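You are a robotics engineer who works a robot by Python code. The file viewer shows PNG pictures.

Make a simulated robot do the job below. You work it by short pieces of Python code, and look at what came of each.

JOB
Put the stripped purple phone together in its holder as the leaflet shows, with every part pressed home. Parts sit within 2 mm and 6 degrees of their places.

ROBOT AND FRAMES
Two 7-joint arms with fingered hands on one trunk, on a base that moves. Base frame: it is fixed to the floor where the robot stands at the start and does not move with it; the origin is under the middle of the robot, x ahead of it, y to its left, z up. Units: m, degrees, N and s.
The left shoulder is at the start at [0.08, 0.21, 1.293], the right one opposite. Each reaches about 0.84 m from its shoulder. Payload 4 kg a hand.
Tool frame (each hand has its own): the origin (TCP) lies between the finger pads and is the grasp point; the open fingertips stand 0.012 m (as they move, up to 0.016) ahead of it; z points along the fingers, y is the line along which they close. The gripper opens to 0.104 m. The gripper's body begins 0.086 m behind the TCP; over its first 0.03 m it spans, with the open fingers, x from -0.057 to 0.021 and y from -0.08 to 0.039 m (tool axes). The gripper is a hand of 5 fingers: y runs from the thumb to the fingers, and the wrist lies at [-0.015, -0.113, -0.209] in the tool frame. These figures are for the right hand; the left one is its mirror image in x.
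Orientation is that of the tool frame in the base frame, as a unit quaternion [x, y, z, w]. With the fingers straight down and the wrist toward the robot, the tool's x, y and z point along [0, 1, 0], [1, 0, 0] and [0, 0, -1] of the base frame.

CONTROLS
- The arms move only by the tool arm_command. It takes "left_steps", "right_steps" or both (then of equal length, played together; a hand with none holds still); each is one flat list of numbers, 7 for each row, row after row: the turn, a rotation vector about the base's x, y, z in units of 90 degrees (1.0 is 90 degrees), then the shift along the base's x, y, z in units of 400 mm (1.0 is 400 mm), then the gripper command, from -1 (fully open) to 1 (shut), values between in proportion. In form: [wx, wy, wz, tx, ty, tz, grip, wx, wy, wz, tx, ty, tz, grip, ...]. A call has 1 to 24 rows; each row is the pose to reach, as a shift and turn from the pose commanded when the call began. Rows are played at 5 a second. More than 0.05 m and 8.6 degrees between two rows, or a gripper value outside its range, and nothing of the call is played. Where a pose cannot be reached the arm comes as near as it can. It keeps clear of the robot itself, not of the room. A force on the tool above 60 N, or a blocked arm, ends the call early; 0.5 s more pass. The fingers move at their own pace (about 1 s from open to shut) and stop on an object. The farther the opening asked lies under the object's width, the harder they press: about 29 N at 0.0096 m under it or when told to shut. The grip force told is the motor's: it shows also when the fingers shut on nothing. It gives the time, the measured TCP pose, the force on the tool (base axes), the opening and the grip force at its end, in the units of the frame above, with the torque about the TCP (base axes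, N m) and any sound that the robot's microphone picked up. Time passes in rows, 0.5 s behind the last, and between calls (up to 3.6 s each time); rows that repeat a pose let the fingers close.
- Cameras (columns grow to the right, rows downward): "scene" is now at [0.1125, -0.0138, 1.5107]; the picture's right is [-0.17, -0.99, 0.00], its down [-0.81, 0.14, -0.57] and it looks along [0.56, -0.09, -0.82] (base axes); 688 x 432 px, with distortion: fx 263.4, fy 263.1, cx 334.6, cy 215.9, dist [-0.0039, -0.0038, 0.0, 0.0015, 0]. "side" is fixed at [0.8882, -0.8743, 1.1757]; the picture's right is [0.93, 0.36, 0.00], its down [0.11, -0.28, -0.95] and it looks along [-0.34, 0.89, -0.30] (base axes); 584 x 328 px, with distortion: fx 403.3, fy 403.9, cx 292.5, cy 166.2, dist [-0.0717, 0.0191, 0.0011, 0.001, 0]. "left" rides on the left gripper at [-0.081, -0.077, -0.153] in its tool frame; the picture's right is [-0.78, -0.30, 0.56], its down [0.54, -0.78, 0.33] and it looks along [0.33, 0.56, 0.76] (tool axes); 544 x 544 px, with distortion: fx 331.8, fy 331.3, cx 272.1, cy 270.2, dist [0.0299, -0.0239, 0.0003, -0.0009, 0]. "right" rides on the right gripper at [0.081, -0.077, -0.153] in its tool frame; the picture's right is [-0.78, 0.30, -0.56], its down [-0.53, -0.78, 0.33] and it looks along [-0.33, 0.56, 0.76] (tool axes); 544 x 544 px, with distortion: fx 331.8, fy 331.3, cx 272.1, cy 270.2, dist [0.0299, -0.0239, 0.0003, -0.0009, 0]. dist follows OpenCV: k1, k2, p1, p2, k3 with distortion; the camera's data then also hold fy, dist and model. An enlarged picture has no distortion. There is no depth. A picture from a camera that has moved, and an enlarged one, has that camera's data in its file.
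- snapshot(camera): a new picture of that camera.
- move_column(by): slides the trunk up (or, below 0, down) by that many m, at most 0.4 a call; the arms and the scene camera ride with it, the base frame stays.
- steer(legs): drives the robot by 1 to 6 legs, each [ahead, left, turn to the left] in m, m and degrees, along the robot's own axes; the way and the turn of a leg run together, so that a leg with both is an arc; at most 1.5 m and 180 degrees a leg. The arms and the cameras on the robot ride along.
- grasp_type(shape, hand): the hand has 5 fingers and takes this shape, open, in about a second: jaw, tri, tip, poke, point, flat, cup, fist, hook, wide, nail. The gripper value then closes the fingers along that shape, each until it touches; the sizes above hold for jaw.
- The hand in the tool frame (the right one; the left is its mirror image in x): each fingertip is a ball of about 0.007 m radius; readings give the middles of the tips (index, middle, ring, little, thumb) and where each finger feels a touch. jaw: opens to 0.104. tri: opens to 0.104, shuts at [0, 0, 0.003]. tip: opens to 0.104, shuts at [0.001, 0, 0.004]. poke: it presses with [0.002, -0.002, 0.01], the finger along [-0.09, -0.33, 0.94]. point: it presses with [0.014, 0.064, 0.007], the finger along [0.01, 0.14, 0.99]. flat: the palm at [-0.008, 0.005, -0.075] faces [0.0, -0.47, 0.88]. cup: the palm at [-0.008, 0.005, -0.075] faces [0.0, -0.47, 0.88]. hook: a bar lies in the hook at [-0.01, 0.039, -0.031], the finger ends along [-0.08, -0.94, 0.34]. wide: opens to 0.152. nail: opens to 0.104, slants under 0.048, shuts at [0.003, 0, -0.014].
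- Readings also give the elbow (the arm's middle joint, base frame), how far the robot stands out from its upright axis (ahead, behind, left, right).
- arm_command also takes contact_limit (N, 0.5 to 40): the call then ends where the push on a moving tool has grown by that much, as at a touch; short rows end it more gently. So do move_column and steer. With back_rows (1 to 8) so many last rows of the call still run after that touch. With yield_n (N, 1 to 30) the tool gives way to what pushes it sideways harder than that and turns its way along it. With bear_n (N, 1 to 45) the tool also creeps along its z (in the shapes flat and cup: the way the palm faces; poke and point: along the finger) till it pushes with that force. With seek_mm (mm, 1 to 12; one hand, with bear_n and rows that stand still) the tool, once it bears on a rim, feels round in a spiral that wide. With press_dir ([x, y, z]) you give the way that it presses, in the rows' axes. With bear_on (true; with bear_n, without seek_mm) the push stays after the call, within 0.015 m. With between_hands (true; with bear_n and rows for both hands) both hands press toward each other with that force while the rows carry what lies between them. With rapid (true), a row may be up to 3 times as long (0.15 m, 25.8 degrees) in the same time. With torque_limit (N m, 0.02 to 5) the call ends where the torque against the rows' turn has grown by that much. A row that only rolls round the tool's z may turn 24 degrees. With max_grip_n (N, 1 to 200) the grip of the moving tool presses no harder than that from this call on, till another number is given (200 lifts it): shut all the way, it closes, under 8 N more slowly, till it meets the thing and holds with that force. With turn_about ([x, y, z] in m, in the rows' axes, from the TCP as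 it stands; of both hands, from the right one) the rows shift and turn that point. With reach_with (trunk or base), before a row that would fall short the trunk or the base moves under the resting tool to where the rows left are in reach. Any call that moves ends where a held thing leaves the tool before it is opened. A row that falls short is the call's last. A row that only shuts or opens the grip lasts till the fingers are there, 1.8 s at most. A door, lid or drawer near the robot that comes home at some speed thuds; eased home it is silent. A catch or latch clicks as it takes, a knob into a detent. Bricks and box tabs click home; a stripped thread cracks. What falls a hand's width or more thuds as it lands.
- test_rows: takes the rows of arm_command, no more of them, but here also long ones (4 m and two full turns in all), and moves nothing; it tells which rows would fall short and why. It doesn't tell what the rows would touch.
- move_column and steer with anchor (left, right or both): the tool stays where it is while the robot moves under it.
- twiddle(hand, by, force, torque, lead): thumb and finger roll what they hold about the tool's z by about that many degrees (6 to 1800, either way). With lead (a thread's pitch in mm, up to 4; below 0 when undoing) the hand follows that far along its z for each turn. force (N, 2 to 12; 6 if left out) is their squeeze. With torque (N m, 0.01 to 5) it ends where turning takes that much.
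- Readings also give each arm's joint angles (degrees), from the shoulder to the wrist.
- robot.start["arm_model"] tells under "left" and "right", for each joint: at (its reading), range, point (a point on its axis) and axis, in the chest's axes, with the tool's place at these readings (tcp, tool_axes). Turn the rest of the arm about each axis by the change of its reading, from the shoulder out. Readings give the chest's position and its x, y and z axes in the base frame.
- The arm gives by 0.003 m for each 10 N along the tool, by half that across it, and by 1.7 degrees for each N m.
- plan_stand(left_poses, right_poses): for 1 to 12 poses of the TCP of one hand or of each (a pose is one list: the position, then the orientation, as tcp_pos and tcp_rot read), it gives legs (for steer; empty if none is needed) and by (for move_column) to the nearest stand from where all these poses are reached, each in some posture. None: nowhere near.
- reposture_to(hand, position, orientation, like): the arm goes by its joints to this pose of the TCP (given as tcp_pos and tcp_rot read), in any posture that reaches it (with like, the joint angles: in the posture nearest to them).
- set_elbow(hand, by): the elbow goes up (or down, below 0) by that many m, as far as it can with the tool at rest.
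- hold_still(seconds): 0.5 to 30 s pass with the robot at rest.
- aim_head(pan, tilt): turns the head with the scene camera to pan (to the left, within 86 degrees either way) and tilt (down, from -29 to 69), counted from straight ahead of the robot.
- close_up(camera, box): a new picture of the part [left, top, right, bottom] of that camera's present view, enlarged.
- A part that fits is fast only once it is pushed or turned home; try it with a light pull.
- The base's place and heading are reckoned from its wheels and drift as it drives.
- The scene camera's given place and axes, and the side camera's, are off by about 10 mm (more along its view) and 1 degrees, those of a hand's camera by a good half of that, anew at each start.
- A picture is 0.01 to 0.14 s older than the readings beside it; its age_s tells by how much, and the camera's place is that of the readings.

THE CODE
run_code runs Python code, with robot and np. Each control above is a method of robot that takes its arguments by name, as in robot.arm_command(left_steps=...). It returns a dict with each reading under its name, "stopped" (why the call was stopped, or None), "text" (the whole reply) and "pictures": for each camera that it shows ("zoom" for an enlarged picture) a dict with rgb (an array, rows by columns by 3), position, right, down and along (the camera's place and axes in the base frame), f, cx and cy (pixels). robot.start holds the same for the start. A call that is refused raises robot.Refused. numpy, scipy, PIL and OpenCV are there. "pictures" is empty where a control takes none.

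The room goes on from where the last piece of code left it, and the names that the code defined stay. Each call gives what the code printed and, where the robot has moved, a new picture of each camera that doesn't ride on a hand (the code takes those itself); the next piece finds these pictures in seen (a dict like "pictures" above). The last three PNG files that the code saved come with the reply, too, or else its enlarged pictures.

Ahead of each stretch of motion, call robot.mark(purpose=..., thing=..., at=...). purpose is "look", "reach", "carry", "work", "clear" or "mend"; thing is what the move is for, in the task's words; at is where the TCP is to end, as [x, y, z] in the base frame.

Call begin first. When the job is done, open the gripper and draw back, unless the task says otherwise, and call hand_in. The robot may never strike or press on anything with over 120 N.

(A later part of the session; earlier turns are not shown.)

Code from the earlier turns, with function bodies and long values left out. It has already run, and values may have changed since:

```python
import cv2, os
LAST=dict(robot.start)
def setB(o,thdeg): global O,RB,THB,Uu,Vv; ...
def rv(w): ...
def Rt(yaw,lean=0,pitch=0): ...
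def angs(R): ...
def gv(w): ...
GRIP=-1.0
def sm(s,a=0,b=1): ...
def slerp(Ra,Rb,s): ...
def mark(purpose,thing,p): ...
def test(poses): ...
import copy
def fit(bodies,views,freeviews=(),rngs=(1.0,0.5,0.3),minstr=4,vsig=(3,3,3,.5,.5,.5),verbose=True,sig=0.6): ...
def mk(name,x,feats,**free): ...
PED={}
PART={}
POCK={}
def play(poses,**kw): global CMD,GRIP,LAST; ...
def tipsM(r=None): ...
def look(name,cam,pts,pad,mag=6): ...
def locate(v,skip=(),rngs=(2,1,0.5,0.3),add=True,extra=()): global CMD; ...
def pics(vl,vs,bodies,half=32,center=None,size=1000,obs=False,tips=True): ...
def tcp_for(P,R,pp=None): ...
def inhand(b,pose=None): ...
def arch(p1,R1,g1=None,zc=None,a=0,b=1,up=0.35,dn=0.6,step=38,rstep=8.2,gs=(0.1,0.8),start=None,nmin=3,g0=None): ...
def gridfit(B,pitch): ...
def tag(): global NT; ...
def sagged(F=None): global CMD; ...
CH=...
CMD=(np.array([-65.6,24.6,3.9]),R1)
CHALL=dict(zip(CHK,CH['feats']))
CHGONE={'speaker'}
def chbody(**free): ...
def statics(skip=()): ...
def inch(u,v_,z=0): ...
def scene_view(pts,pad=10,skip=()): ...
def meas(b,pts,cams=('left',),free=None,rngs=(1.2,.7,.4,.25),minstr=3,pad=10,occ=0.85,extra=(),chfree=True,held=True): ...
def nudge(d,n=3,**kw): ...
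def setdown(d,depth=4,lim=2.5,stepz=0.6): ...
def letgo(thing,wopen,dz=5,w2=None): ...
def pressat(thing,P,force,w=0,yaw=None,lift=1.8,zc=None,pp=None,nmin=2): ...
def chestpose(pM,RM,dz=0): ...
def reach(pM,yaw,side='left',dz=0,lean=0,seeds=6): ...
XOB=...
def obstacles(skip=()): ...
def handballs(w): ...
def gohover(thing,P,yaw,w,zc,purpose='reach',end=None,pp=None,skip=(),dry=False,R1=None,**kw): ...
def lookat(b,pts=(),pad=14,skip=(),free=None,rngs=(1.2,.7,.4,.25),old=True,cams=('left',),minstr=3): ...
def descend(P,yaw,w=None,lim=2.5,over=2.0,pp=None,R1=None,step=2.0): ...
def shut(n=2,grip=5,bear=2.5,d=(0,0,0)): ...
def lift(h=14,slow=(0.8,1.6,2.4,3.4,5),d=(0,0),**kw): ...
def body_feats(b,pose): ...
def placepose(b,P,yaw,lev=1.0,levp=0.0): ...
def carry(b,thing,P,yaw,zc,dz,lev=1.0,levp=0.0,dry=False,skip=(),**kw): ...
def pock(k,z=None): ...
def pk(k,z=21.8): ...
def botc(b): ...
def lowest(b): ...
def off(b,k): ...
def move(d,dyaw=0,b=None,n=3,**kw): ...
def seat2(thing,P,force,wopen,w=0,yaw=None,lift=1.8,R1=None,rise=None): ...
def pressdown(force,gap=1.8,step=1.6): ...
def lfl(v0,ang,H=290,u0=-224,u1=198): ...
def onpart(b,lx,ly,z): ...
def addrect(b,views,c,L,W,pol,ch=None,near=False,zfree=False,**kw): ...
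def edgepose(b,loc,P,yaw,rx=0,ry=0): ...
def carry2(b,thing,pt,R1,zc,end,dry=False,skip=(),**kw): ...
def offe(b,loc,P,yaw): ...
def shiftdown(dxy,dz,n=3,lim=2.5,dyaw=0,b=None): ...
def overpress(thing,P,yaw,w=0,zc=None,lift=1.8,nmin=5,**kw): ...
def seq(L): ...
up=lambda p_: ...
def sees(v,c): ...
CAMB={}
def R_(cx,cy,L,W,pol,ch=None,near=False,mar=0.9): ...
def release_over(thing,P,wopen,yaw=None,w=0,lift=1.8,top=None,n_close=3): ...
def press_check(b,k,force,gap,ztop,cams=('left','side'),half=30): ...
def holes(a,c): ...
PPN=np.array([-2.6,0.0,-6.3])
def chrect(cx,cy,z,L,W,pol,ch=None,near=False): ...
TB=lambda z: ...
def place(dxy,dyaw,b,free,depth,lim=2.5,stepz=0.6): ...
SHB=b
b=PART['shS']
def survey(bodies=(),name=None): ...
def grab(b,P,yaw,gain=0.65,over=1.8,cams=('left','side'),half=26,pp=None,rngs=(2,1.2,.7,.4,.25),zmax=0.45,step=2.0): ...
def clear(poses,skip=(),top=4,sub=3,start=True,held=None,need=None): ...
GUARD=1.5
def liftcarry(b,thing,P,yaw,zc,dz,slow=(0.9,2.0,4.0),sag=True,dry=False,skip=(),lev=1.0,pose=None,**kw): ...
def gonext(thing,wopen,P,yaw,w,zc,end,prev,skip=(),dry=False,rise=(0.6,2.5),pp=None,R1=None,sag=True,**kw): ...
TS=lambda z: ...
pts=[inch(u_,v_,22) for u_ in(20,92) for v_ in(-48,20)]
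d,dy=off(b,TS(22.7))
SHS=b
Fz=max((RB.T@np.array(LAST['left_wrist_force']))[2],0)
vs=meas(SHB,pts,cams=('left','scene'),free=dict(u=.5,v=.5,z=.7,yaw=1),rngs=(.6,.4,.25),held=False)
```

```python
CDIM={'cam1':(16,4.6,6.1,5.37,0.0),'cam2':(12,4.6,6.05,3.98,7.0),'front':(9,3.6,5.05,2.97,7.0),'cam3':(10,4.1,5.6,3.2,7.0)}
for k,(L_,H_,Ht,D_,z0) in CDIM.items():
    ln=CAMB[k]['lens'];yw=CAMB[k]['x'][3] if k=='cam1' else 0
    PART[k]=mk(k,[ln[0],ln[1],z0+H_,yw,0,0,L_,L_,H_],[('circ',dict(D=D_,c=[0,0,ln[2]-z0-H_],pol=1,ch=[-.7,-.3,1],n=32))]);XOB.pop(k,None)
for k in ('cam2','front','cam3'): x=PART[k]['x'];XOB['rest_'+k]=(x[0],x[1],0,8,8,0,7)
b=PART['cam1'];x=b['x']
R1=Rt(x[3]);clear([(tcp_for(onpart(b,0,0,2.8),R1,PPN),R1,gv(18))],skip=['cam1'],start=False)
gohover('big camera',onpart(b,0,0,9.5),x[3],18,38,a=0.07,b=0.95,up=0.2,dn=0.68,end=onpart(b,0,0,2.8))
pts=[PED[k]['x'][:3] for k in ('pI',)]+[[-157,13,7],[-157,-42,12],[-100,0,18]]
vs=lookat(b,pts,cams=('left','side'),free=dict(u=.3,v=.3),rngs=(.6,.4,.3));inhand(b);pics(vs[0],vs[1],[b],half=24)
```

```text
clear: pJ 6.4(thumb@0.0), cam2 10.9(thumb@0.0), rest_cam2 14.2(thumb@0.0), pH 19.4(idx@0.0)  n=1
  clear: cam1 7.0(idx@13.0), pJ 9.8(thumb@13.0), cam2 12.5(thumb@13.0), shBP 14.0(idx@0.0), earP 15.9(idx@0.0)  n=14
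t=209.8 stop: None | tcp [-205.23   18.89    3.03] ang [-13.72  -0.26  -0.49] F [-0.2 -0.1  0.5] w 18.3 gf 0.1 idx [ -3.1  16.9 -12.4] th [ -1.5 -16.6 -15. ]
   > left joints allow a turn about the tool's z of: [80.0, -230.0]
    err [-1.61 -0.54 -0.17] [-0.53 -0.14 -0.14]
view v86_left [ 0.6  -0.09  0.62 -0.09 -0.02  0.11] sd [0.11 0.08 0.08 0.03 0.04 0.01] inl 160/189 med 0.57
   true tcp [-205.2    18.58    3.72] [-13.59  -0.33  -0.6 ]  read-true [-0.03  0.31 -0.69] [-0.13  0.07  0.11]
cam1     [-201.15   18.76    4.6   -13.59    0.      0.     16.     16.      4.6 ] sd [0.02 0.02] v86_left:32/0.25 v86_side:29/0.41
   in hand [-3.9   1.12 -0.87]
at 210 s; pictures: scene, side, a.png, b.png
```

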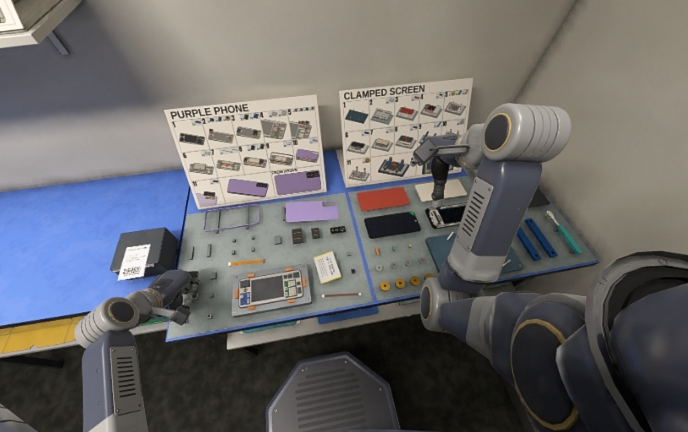

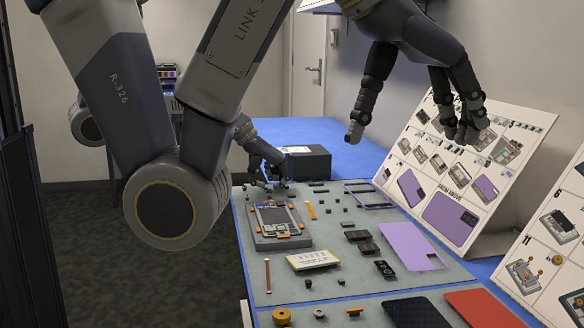

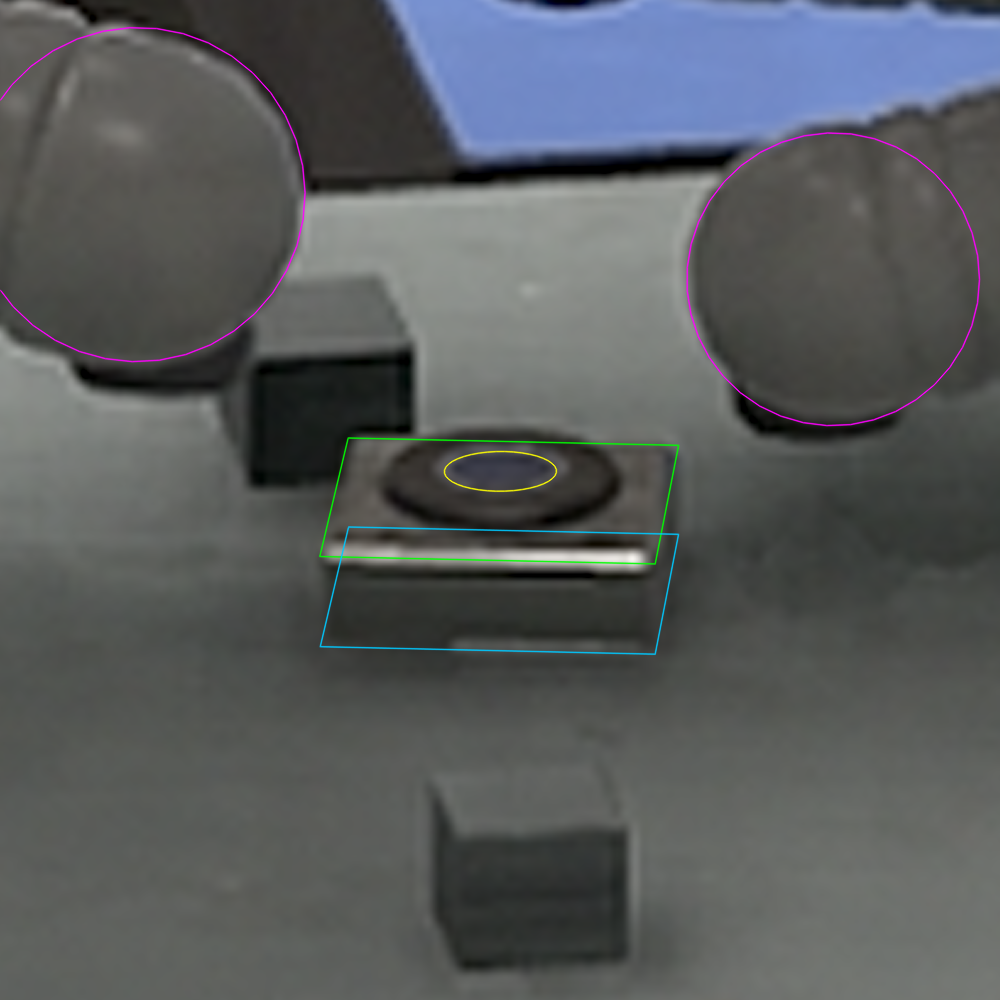

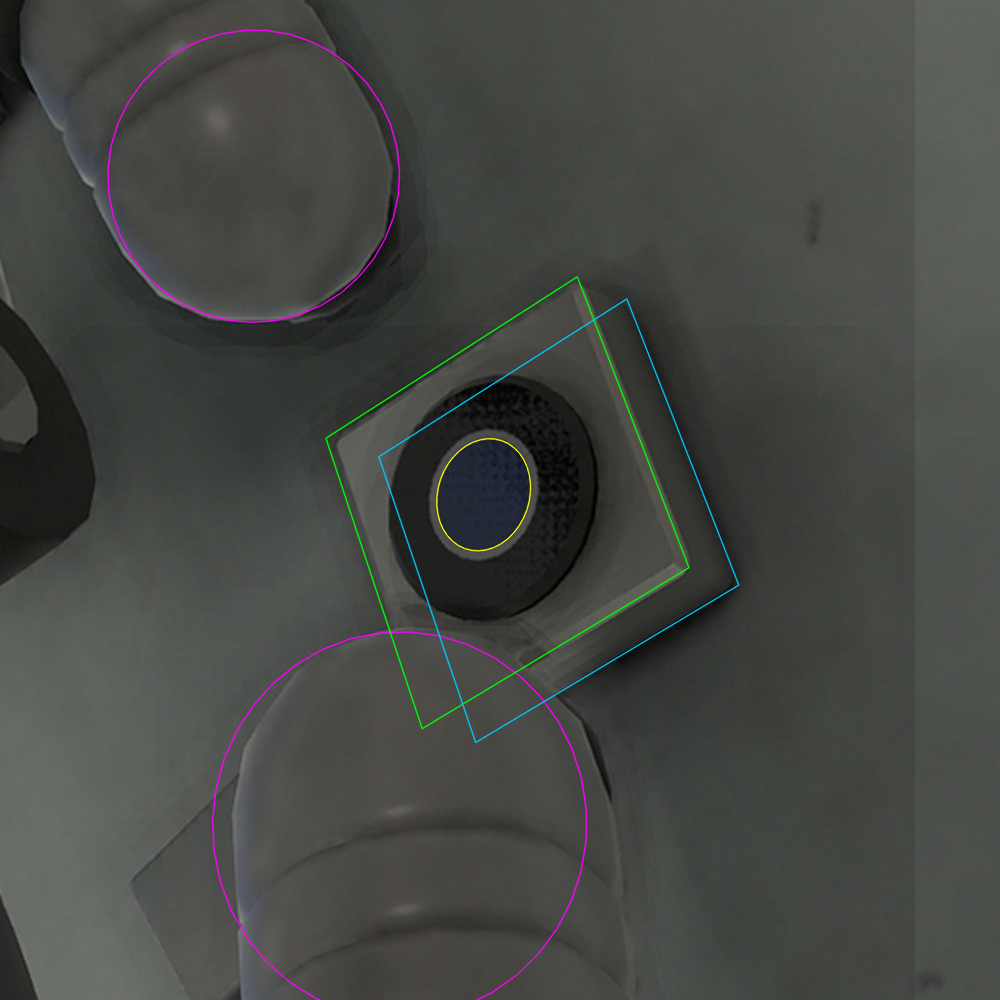

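```python
def camfeats(k):
    L_,H_,Ht,D_,z0=CDIM[k];hl=PART[k]['feats'][0][1]['c'][2]
    return [('circ',dict(D=D_,c=[0,0,hl],pol=1,ch=[-.7,-.3,1],n=32)),('circ',dict(D=D_*1.16,c=[0,0,hl],pol=1,n=32,near=True)),
            ('cyl',dict(D=L_*0.72,z0=0,z1=hl-0.35,pol=-1,n=40,near=True)),
            ('rect',dict(c=np.array([0,0,0.]),L=L_-1,W=L_-1,pol=0,near=True,mar=.6,step=.5)),('sil',dict(pol=0,mar=1,step=.5,sides='r'))]
b['feats']=camfeats('cam1');b['free']=dict(u=.3,v=.3,z=.2,yaw=2);fit([b],vs,rngs=(.35,.25),minstr=1.5);pics(vs[0],None,[b],half=14,obs=True);os.replace('b.png','c.png')
def grab_at(b,P,yaw,gain=0.65,pp=None,tol=0.7,cams=('left','side'),half=20,n=4):
    """nail bottoms to P in free air, then shut"""
    pp=PPN if pp is None else pp;p0,Ra=CMD;R1=Rt(yaw);pt=tcp_for(P,R1,pp);d=pt-p0;d[:2]*=gain;print('  cmd',np.round(d,2))
    play([(p0+np.r_[d[:2]*min(1,i/2),d[2]*sm(i/n)],slerp(Ra,R1,min(1,i/2)),GRIP) for i in range(1,n+1)],contact_limit=2.5)
    t=tipsM();vl=look(tag()+'_left','left',[t[0],t[4],b['x'][:3]]+list(pts),14);locate(vl,skip=[b['name']])
    e=CMD[0]+CMD[1]@pp-P;print('   nails off by',np.round(e,2))
    if abs(e[2])<1.5 and np.linalg.norm(e[:2])<2.5: shut(bear=None,d=(0,0,-e[2] if abs(e[2])>0.35 else 0))
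    else: print('   NOT SHUT')
    vs=lookat(b,pts,cams=cams,free=dict(u=2,v=2,yaw=3,z=.2),rngs=(1.5,1,.6,.35,.25),skip=[b['name']],minstr=1.5);inhand(b);pics(vs[0],vs[1] if len(vs)>1 else None,[b],half=half);return vs
x=b['x'];vs=grab_at(b,onpart(b,0,0,2.9),x[3]+0.5,pp=PPN+[0,-0.5,0])
```

```text
cam1     [-201.12   18.72    4.76  -13.4     0.      0.     16.     16.      4.6 ] sd [0.02 0.03 0.05 0.1 ] v86_left:186/0.47 v86_side:44/0.26
  cmd [ 1.08  0.78 -7.12]
t=210.8 stop: None | tcp [-205.28   19.17   -2.37] ang [-12.74   0.16  -0.08] F [ 0.3 -0.2  0.4] w 18.3 gf 0.1 idx [ -3.1  16.9 -12.4] th [ -1.5 -16.6 -15. ]
   > left joints allow a turn about the tool's z of: [20.0, -230.0]
    err [-1.16 -0.2   1.03] [-0.04  0.18  0.16]
view v87_left [ 0.95 -0.18  0.95 -0.04  0.05  0.14] sd [0.09 0.08 0.08 0.03 0.04 0.01] inl 145/170 med 0.54
   true tcp [-204.2    18.7    -1.77] [-12.59   0.2   -0.23]  read-true [-1.08  0.47 -0.59] [-0.15 -0.04  0.14]
   nails off by [-0.62 -1.05  1.62]
   NOT SHUT
view v88_left [ 0.96 -0.17  0.95 -0.04  0.05  0.14] sd [0.1  0.08 0.08 0.03 0.04 0.01] inl 142/169 med 0.53
   true tcp [-204.2    18.7    -1.77] [-12.59   0.2   -0.23]  read-true [-1.08  0.47 -0.6 ] [-0.15 -0.04  0.15]
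cam1     [-201.17   18.75    4.72  -13.38    0.      0.     16.     16.      4.6 ] sd [0.02 0.03 0.1  0.05] v88_left:165/0.51 v88_side:58/0.41
   in hand [-2.93  0.68 -6.5 ]
at 211 s; pictures: scene, side, c.png, a.png, b.png
```

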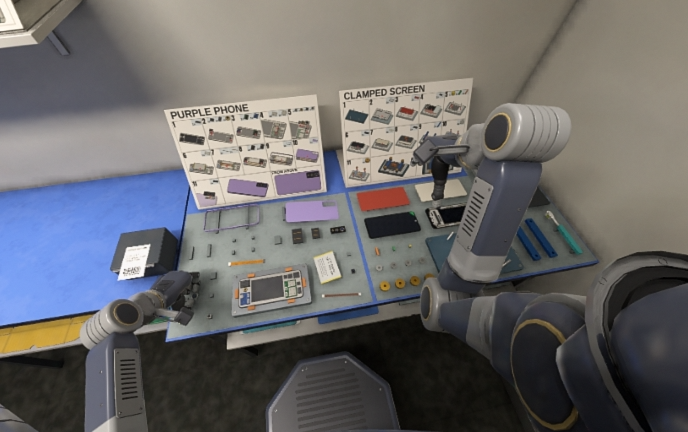

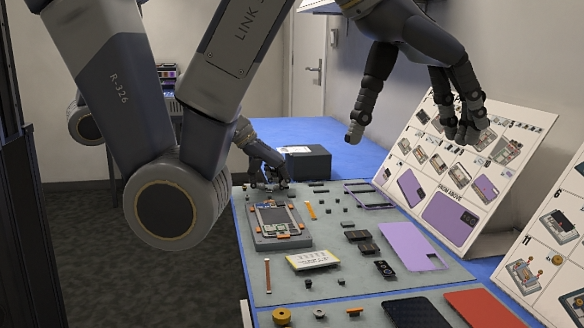

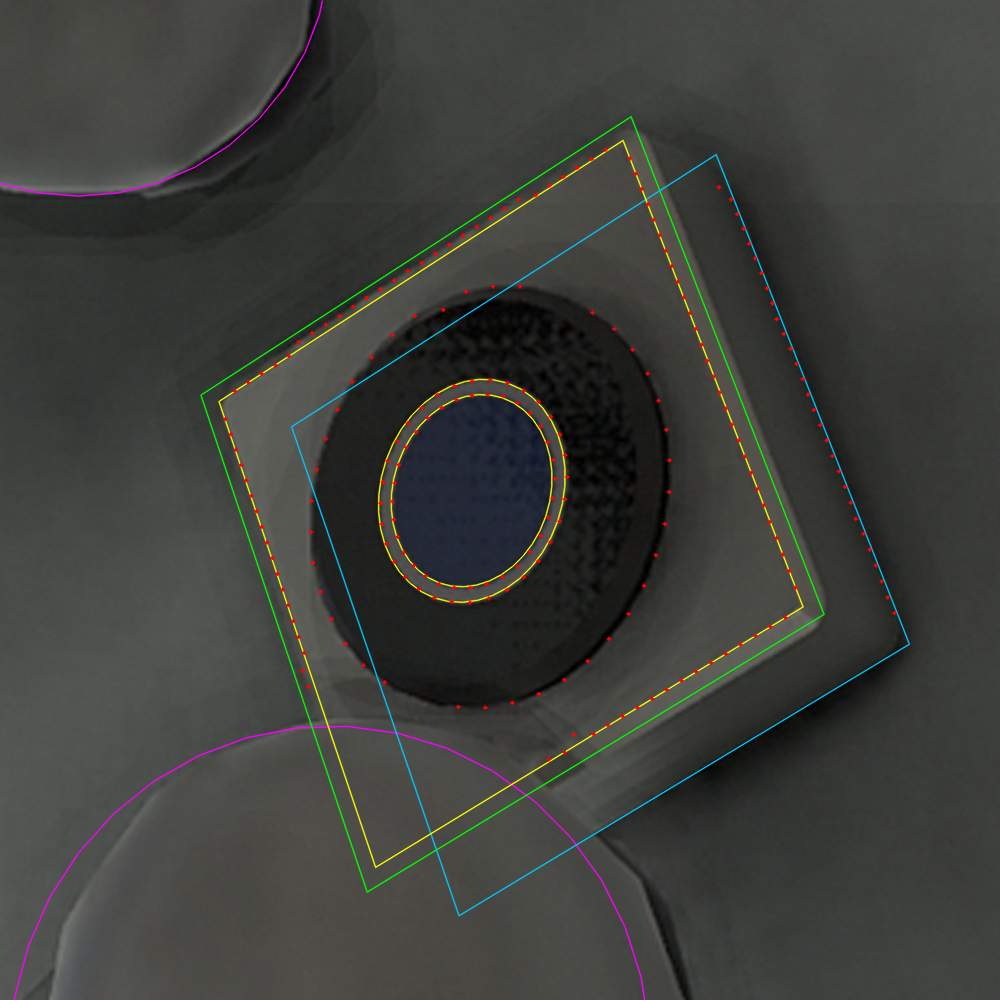

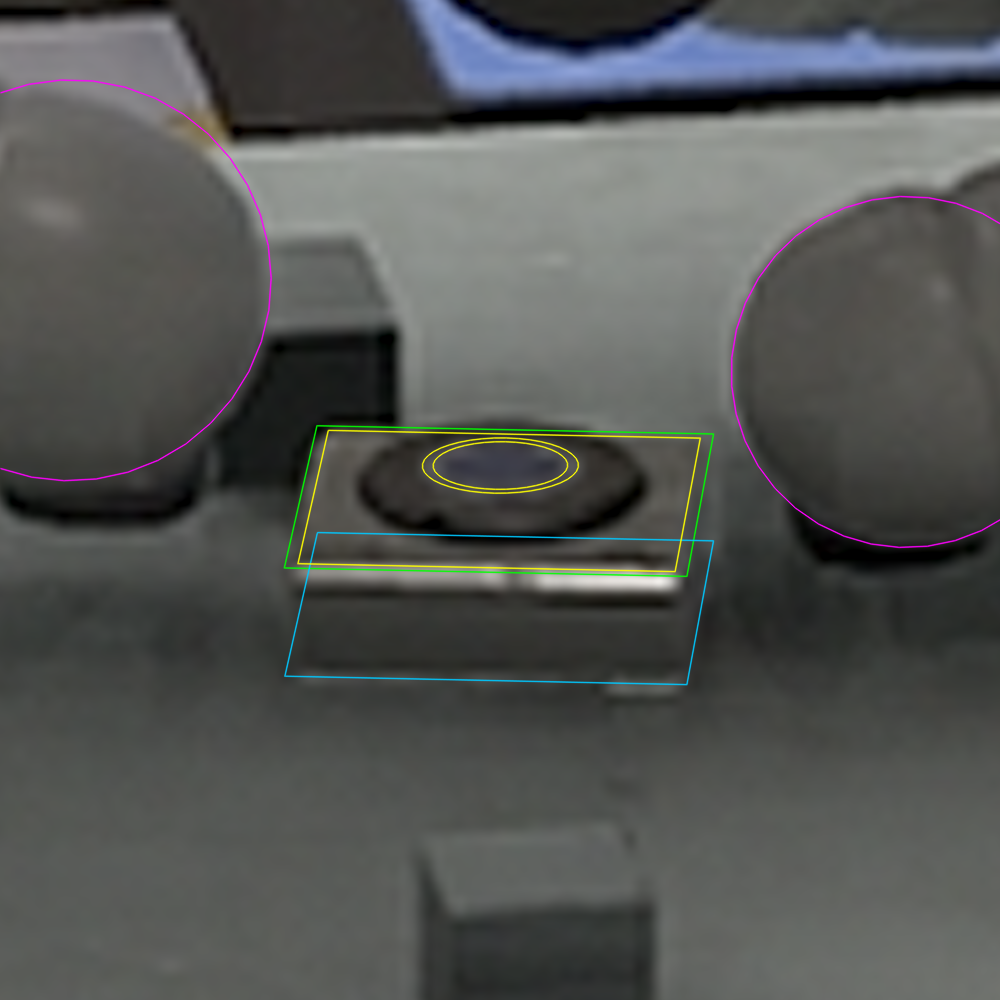

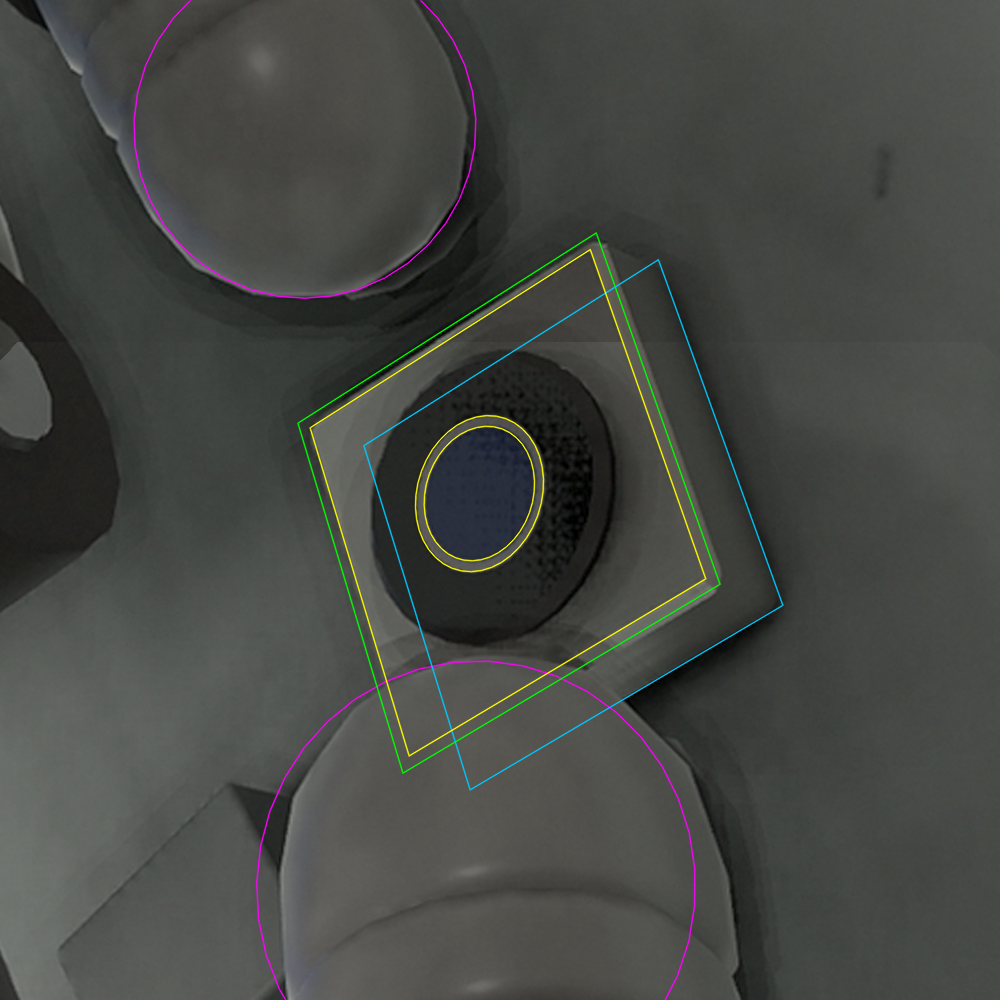

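```python
print(LAST['left_joint angles'])
x=b['x'];vs=grab_at(b,onpart(b,0,0,3.0),x[3]+0.8,pp=PPN+[0,-0.5,0],n=2)
```

```text
[-30.9, -17.6, 50.4, 97.4, 35.6, -55.3, -39.0]
  cmd [ 0.39  0.72 -1.53]
t=211.4 stop: None | tcp [-204.59   19.67   -2.57] ang [-12.74   0.17   0.33] F [ 0.4 -0.5 -0.7] w 18.3 gf 0.1 idx [ -3.1  16.9 -12.4] th [ -1.5 -16.6 -15. ]
   > left joints allow a turn about the tool's z of: [20.0, -230.0]
    err [-0.78  0.25  0.73] [ 0.36  0.09 -0.16]
view v89_left [ 0.44 -0.28  0.35 -0.08  0.07  0.11] sd [0.09 0.07 0.08 0.03 0.03 0.01] inl 143/172 med 0.59
   true tcp [-204.52   19.52   -2.54] [-12.64   0.24   0.2 ]  read-true [-0.07  0.15 -0.02] [-0.1  -0.07  0.13]
   nails off by [-0.91 -0.31  0.74]
t=212.7 stop: None | tcp [-205.56   20.2    -3.27] ang [-12.74   0.17   0.33] F [-0.7 -0.2  1.2] w 11.0 gf 4.9 idx [ -2.8  12.3 -13.8] th [ -3.8 -14.6 -15.2]
   > left_touch: [[0.0015, 0.0065, -0.0074], -, -, -, [0.0008, -0.0095, -0.0086]]
   > left joints allow a turn about the tool's z of: [20.0, -230.0]
    err [-1.04  0.67  0.02] [ 0.11 -0.1  -0.1 ]
view v90_left [ 0.87  0.19  0.27 -0.03  0.08  0.1 ] sd [0.09 0.07 0.08 0.03 0.03 0.01] inl 152/180 med 0.59
   true tcp [-204.06   19.81   -3.64] [-12.66   0.25   0.21]  read-true [-1.5   0.39  0.38] [-0.08 -0.08  0.12]
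cam1     [-200.28   18.04    4.8   -14.13    0.      0.     16.     16.      4.6 ] sd [0.02 0.04 0.11 0.06] v90_left:140/0.52 v90_side:54/0.45
   in hand [-4.04 -0.87 -8.46]
at 213 s; pictures: scene, side, a.png, b.png
```

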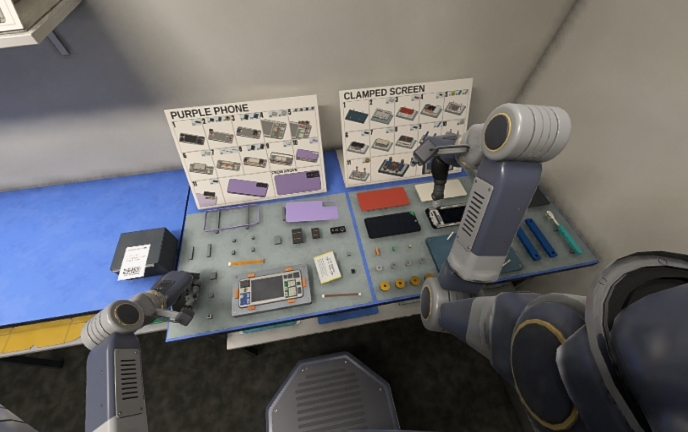

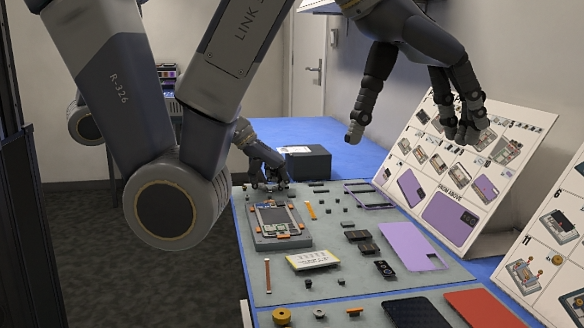

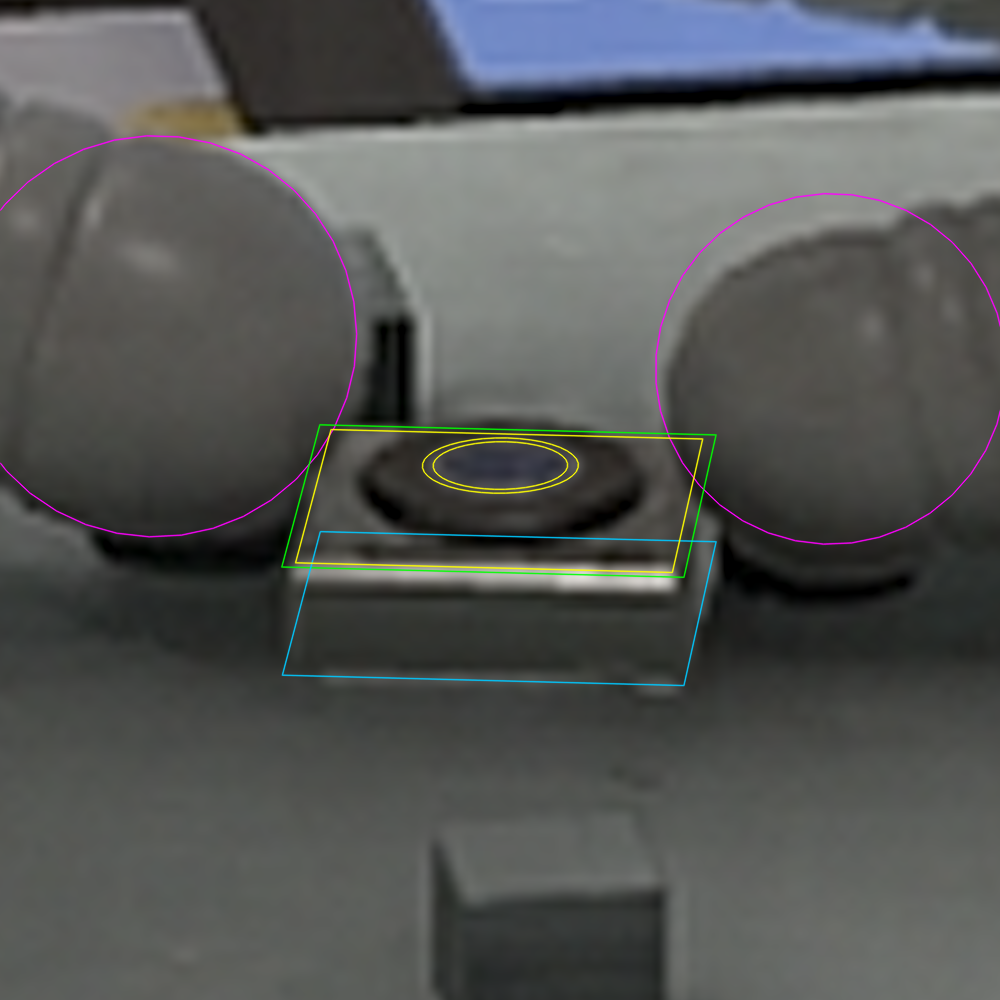

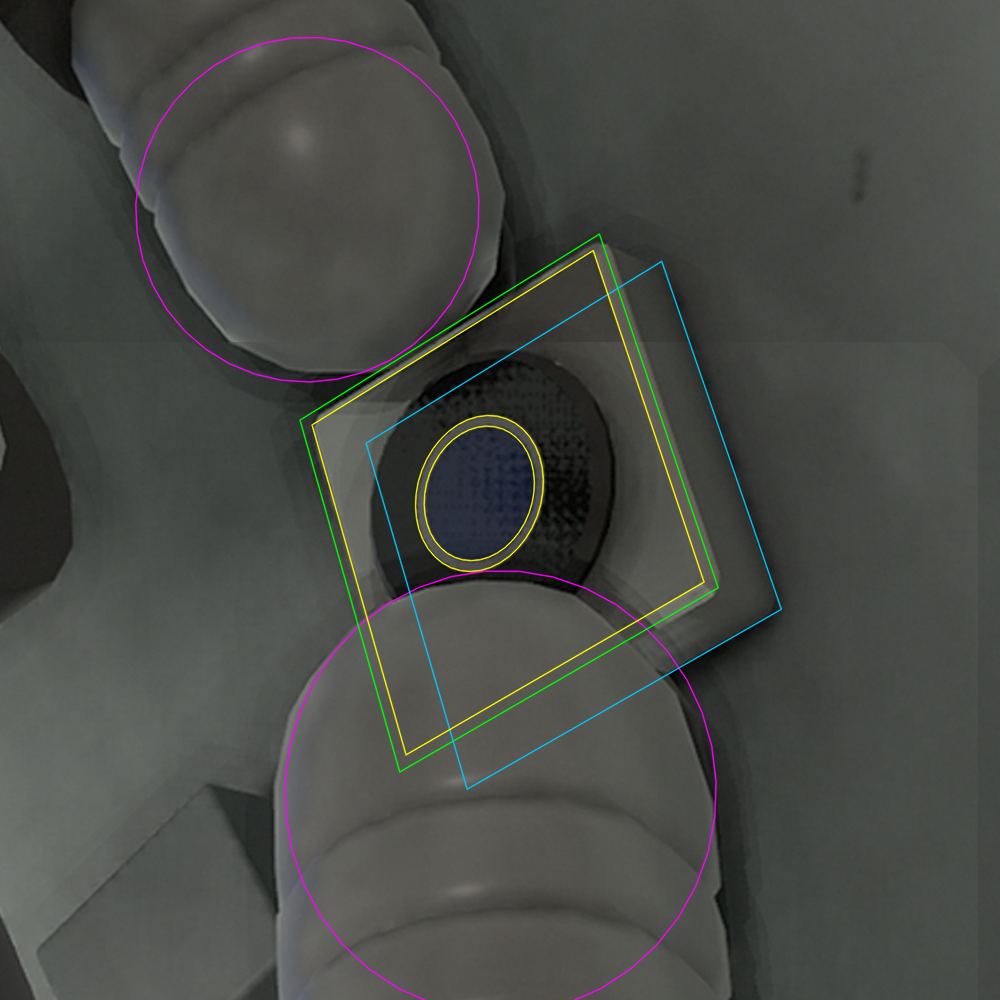

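```python
for nm_,cx,cy,a_,c_ in (('hB',55.07,-20.03,4.5,5.5),('hS',55,1.05,4.5,3.5)):
    for i,(s1,s2) in enumerate(((1,1),(1,-1),(-1,1),(-1,-1))):
        q=rv([0,0,-0.75 if nm_=='hB' else 0.35])@[s1*a_,s2*c_,0];CHALL['%s%d'%(nm_,i)]=('circ',dict(D=1.4,c=[cx+q[0],cy+q[1],24.45-21.8],pol=-1,n=10))
sv=survey([SHB,SHS])
b['gone']=True;b['wgrip']=11;b['hold']=(b['hold'][0]+[0,0,0.3],b['hold'][1])
def PK(k,z): x_=POCK[k]['x'];return inch(x_[0],x_[1],z)
liftcarry(b,'big camera',PK('cam1',25.3),CH['x'][3],38,4.4,nmin=12,a=0.1,dn=0.75,lev=0,sag=False)
pts=[inch(u_,v_,22) for u_ in(40,92) for v_ in(-35,48)]
def mcam(b,free=None,cams=('left','side'),rngs=(1.5,1,.6,.35,.25),held=True):
    ft=b['feats'];b['feats']=ft[:3]
    vs=meas(b,pts,cams=cams,free=dict(u=1,v=1,z=.4),rngs=rngs,held=held,minstr=2);b['feats']=ft
    b['free']=free or dict(u=.3,v=.3,z=.3,yaw=2,rx=2,ry=3);fit([b],vs,rngs=(.5,.35,.25),minstr=1.5)
    if held: inhand(b)
    return vs
vs=mcam(b);d,dy=off(b,'cam1');pics(vs[0],vs[1],[b,pk('cam1')],half=20)
```

```text
view v92_scene [ 0.73 -1.56 -0.95 -0.02  0.19 -0.13] sd [0.41 0.44 0.28 0.04 0.03 0.01] inl 1266/1301 med 0.13
chassis  [ -0.21  -0.06  21.8    0.29   0.     0.   160.6   72.6    0.  ] sd [0.01 0.01 0.01] v91_side:835/0.32 v92_scene:846/0.34
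shB      [ 54.96 -19.9   24.62  -0.47  -0.09  -0.08  18.    22.     1.6 ] sd [0.06 0.05 0.05 0.41 0.42 0.45] v91_side:47/0.23 v92_scene:48/0.28
   in chassis [ 55.07 -20.12  24.62] -0.76
shS      [54.7   1.39 23.13  0.35  0.47  0.05 18.   14.    1.6 ] sd [0.06 0.07 0.1  0.51 0.87 0.7 ] v91_side:12/0.09 v92_scene:48/0.21
   in chassis [54.92  1.16 23.13] 0.06
  to [65.05 24.1  21.54] [1.8 0.  0. ]
  clear: chassis 3.2(part@11.0), shSP 4.5(thumb@11.0), mainP 5.0(part@11.0), shBP 5.7(thumb@11.0), earP 6.2(thumb@11.0), plate 7.1(part@11.0)  n=12
t=216.1 stop: None | tcp [65.13 25.28 21.61] ang [ 1.21 -0.29  0.04] F [0.8 0.3 0.1] w 11.0 gf 4.7 idx [ -2.8  12.3 -13.8] th [ -3.8 -14.6 -15.2]
   > left_touch: [[0.0012, 0.0069, -0.0079], -, -, -, [0.0008, -0.0088, -0.0082]]
   > left joints allow a turn about the tool's z of: [230.0, -160.0]
    err [0.07 1.17 0.07] [ 0.05 -0.29 -0.55]
view v93_left [0.97 0.28 0.25 0.07 0.03 0.  ] sd [0.15 0.11 0.13 0.04 0.06 0.02] inl 325/446 med 0.51
   true tcp [66.55 25.6  22.07] [ 1.23 -0.3   0.06]  read-true [-1.42 -0.32 -0.46] [-0.03  0.01 -0.02]
   chassis [-0.24  0.02 21.8   0.25]
cam1     [70.55 24.86 30.01 -0.29 -0.17 -0.59 16.   16.    4.6 ] sd [0.04 0.04 0.07] v93_left:84/0.38 v93_side:32/0.23
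   in hand [-4.01 -0.83 -7.88]
cam1     [70.5  24.94 30.05 -1.15  1.66  0.25 16.   16.    4.6 ] sd [0.02 0.03 0.04 0.11 0.17 0.14] v93_left:162/0.38 v93_side:61/0.29
   in hand [-3.96 -0.75 -7.92]
   need [-1.37 -1.68] dyaw 1.40 bottom z [25.25 25.71 25.18 25.64]
at 216 s; pictures: scene, side, a.png, b.png
```

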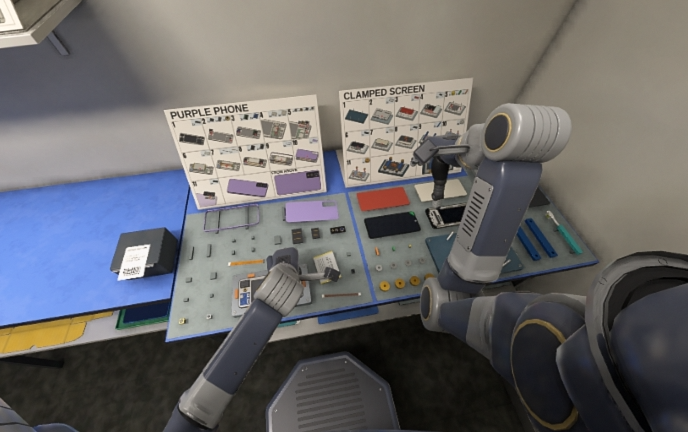

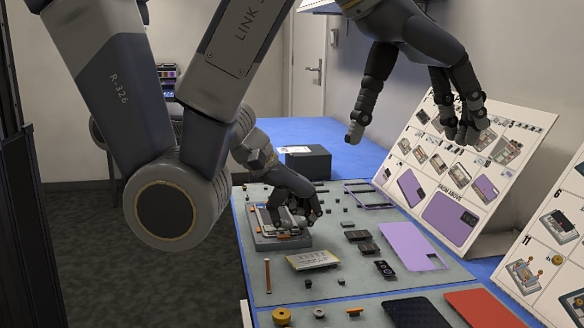

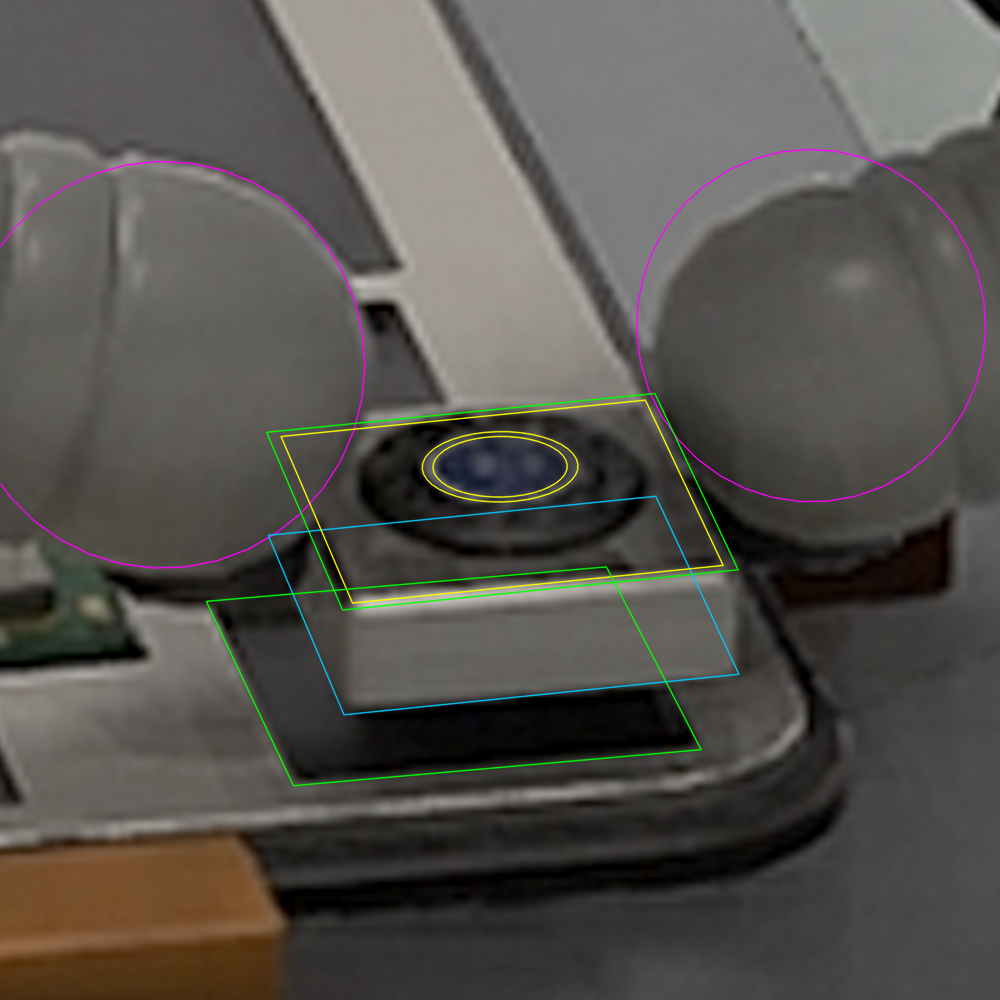

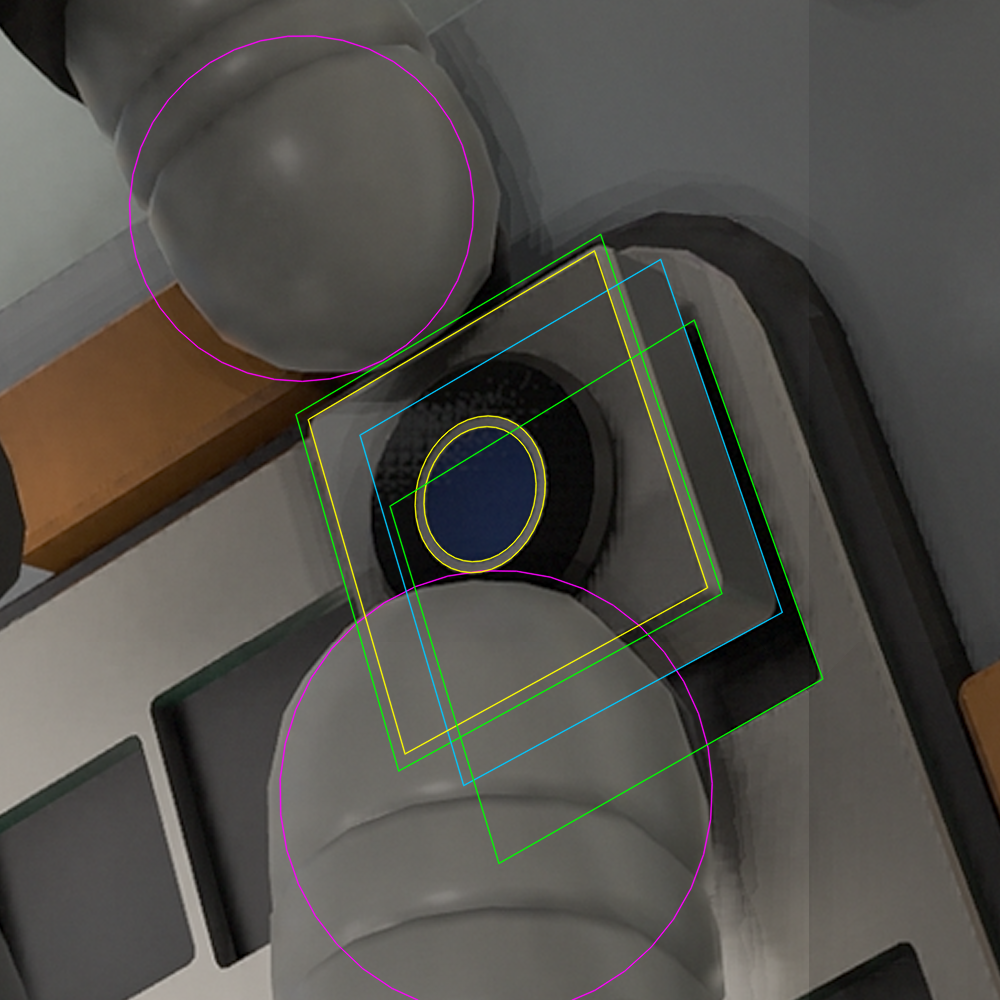

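```python
c_=copy.deepcopy(chbody(u=.5,v=.5,yaw=.5,z=.5,rx=.5,ry=.3));st=[s_ for s_ in statics(['cam1']) if s_['name']!='chassis']
fit(st+[c_],list(sv),[sv[1]],rngs=(.6,.4,.3),minstr=3,vsig=(1,1,1,.15,.15,.15))
SHS['x'][2]=24.5
move(np.r_[d*0.6,-2.3],dy*0.9,b,contact_limit=2.5)
vs=mcam(b);d,dy=off(b,'cam1');pics(vs[0],vs[1],[b,pk('cam1')],half=18)
```

```text
chassis  [ -0.16  -0.01  21.92   0.3   -0.05  -0.02 160.6   72.6    0.  ] sd [0.03 0.01 0.01 0.02 0.03 0.01] v91_side:836/0.08 v92_scene:850/0.08
view v92_scene [-0.95 -0.65  0.14  0.09 -0.11  0.08] sd [0.45 0.48 0.29 0.04 0.03 0.02] inl 1279/1301 med 0.11
  cmd [-0.82 -1.01 -2.3 ] 1.26
t=218.2 stop: stopped in row 3 (left hand): the force on the tool changed by as much as was asked; the commanded pose now lies on the row's line, as far along as the tool got | tcp [64.1  23.2  17.11] ang [ 2.59 -0.3  -0.22] F [1.7 0.4 1. ] w 11.0 gf 4.9 idx [ -4.1  12.5 -12.6] th [ -3.8 -14.6 -15.2]
   > left_touch: [[0.0005, 0.0065, -0.0076], -, -, -, [0.0009, -0.0086, -0.0088]]
   > left joints allow a turn about the tool's z of: [230.0, -160.0]
   > heard: snap
   > stopped in row 3 (left hand): the force on the tool changed by as much as was asked; the commanded pose now lies on the row's line, as far along as the tool got
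    err [-1.63 -1.31 -2.69] [-0.24  0.03  0.15]
view v94_left [ 0.97  0.45 -0.03  0.07  0.07 -0.04] sd [0.14 0.11 0.13 0.04 0.06 0.02] inl 303/417 med 0.51
   true tcp [64.99 23.92 17.18] [ 2.61 -0.25 -0.17]  read-true [-0.89 -0.72 -0.07] [-0.02 -0.05 -0.05]
   chassis [-0.19 -0.08 21.8   0.26]
cam1     [69.14 23.31 25.32  0.29  1.46  0.25 16.   16.    4.6 ] sd [0.04 0.03 0.06] v94_left:70/0.26 v94_side:32/0.17
   in hand [-4.06 -0.71 -8.  ]
cam1     [69.08 23.33 25.26  0.87  0.3  -0.18 16.   16.    4.6 ] sd [0.02 0.02 0.04 0.11 0.14 0.13] v94_left:149/0.32 v94_side:60/0.13
   in hand [-4.   -0.69 -7.95]
   need [ 0.06 -0.04] dyaw -0.60 bottom z [20.59 20.68 20.64 20.73]
at 218 s; pictures: scene, side, a.png, b.png
```

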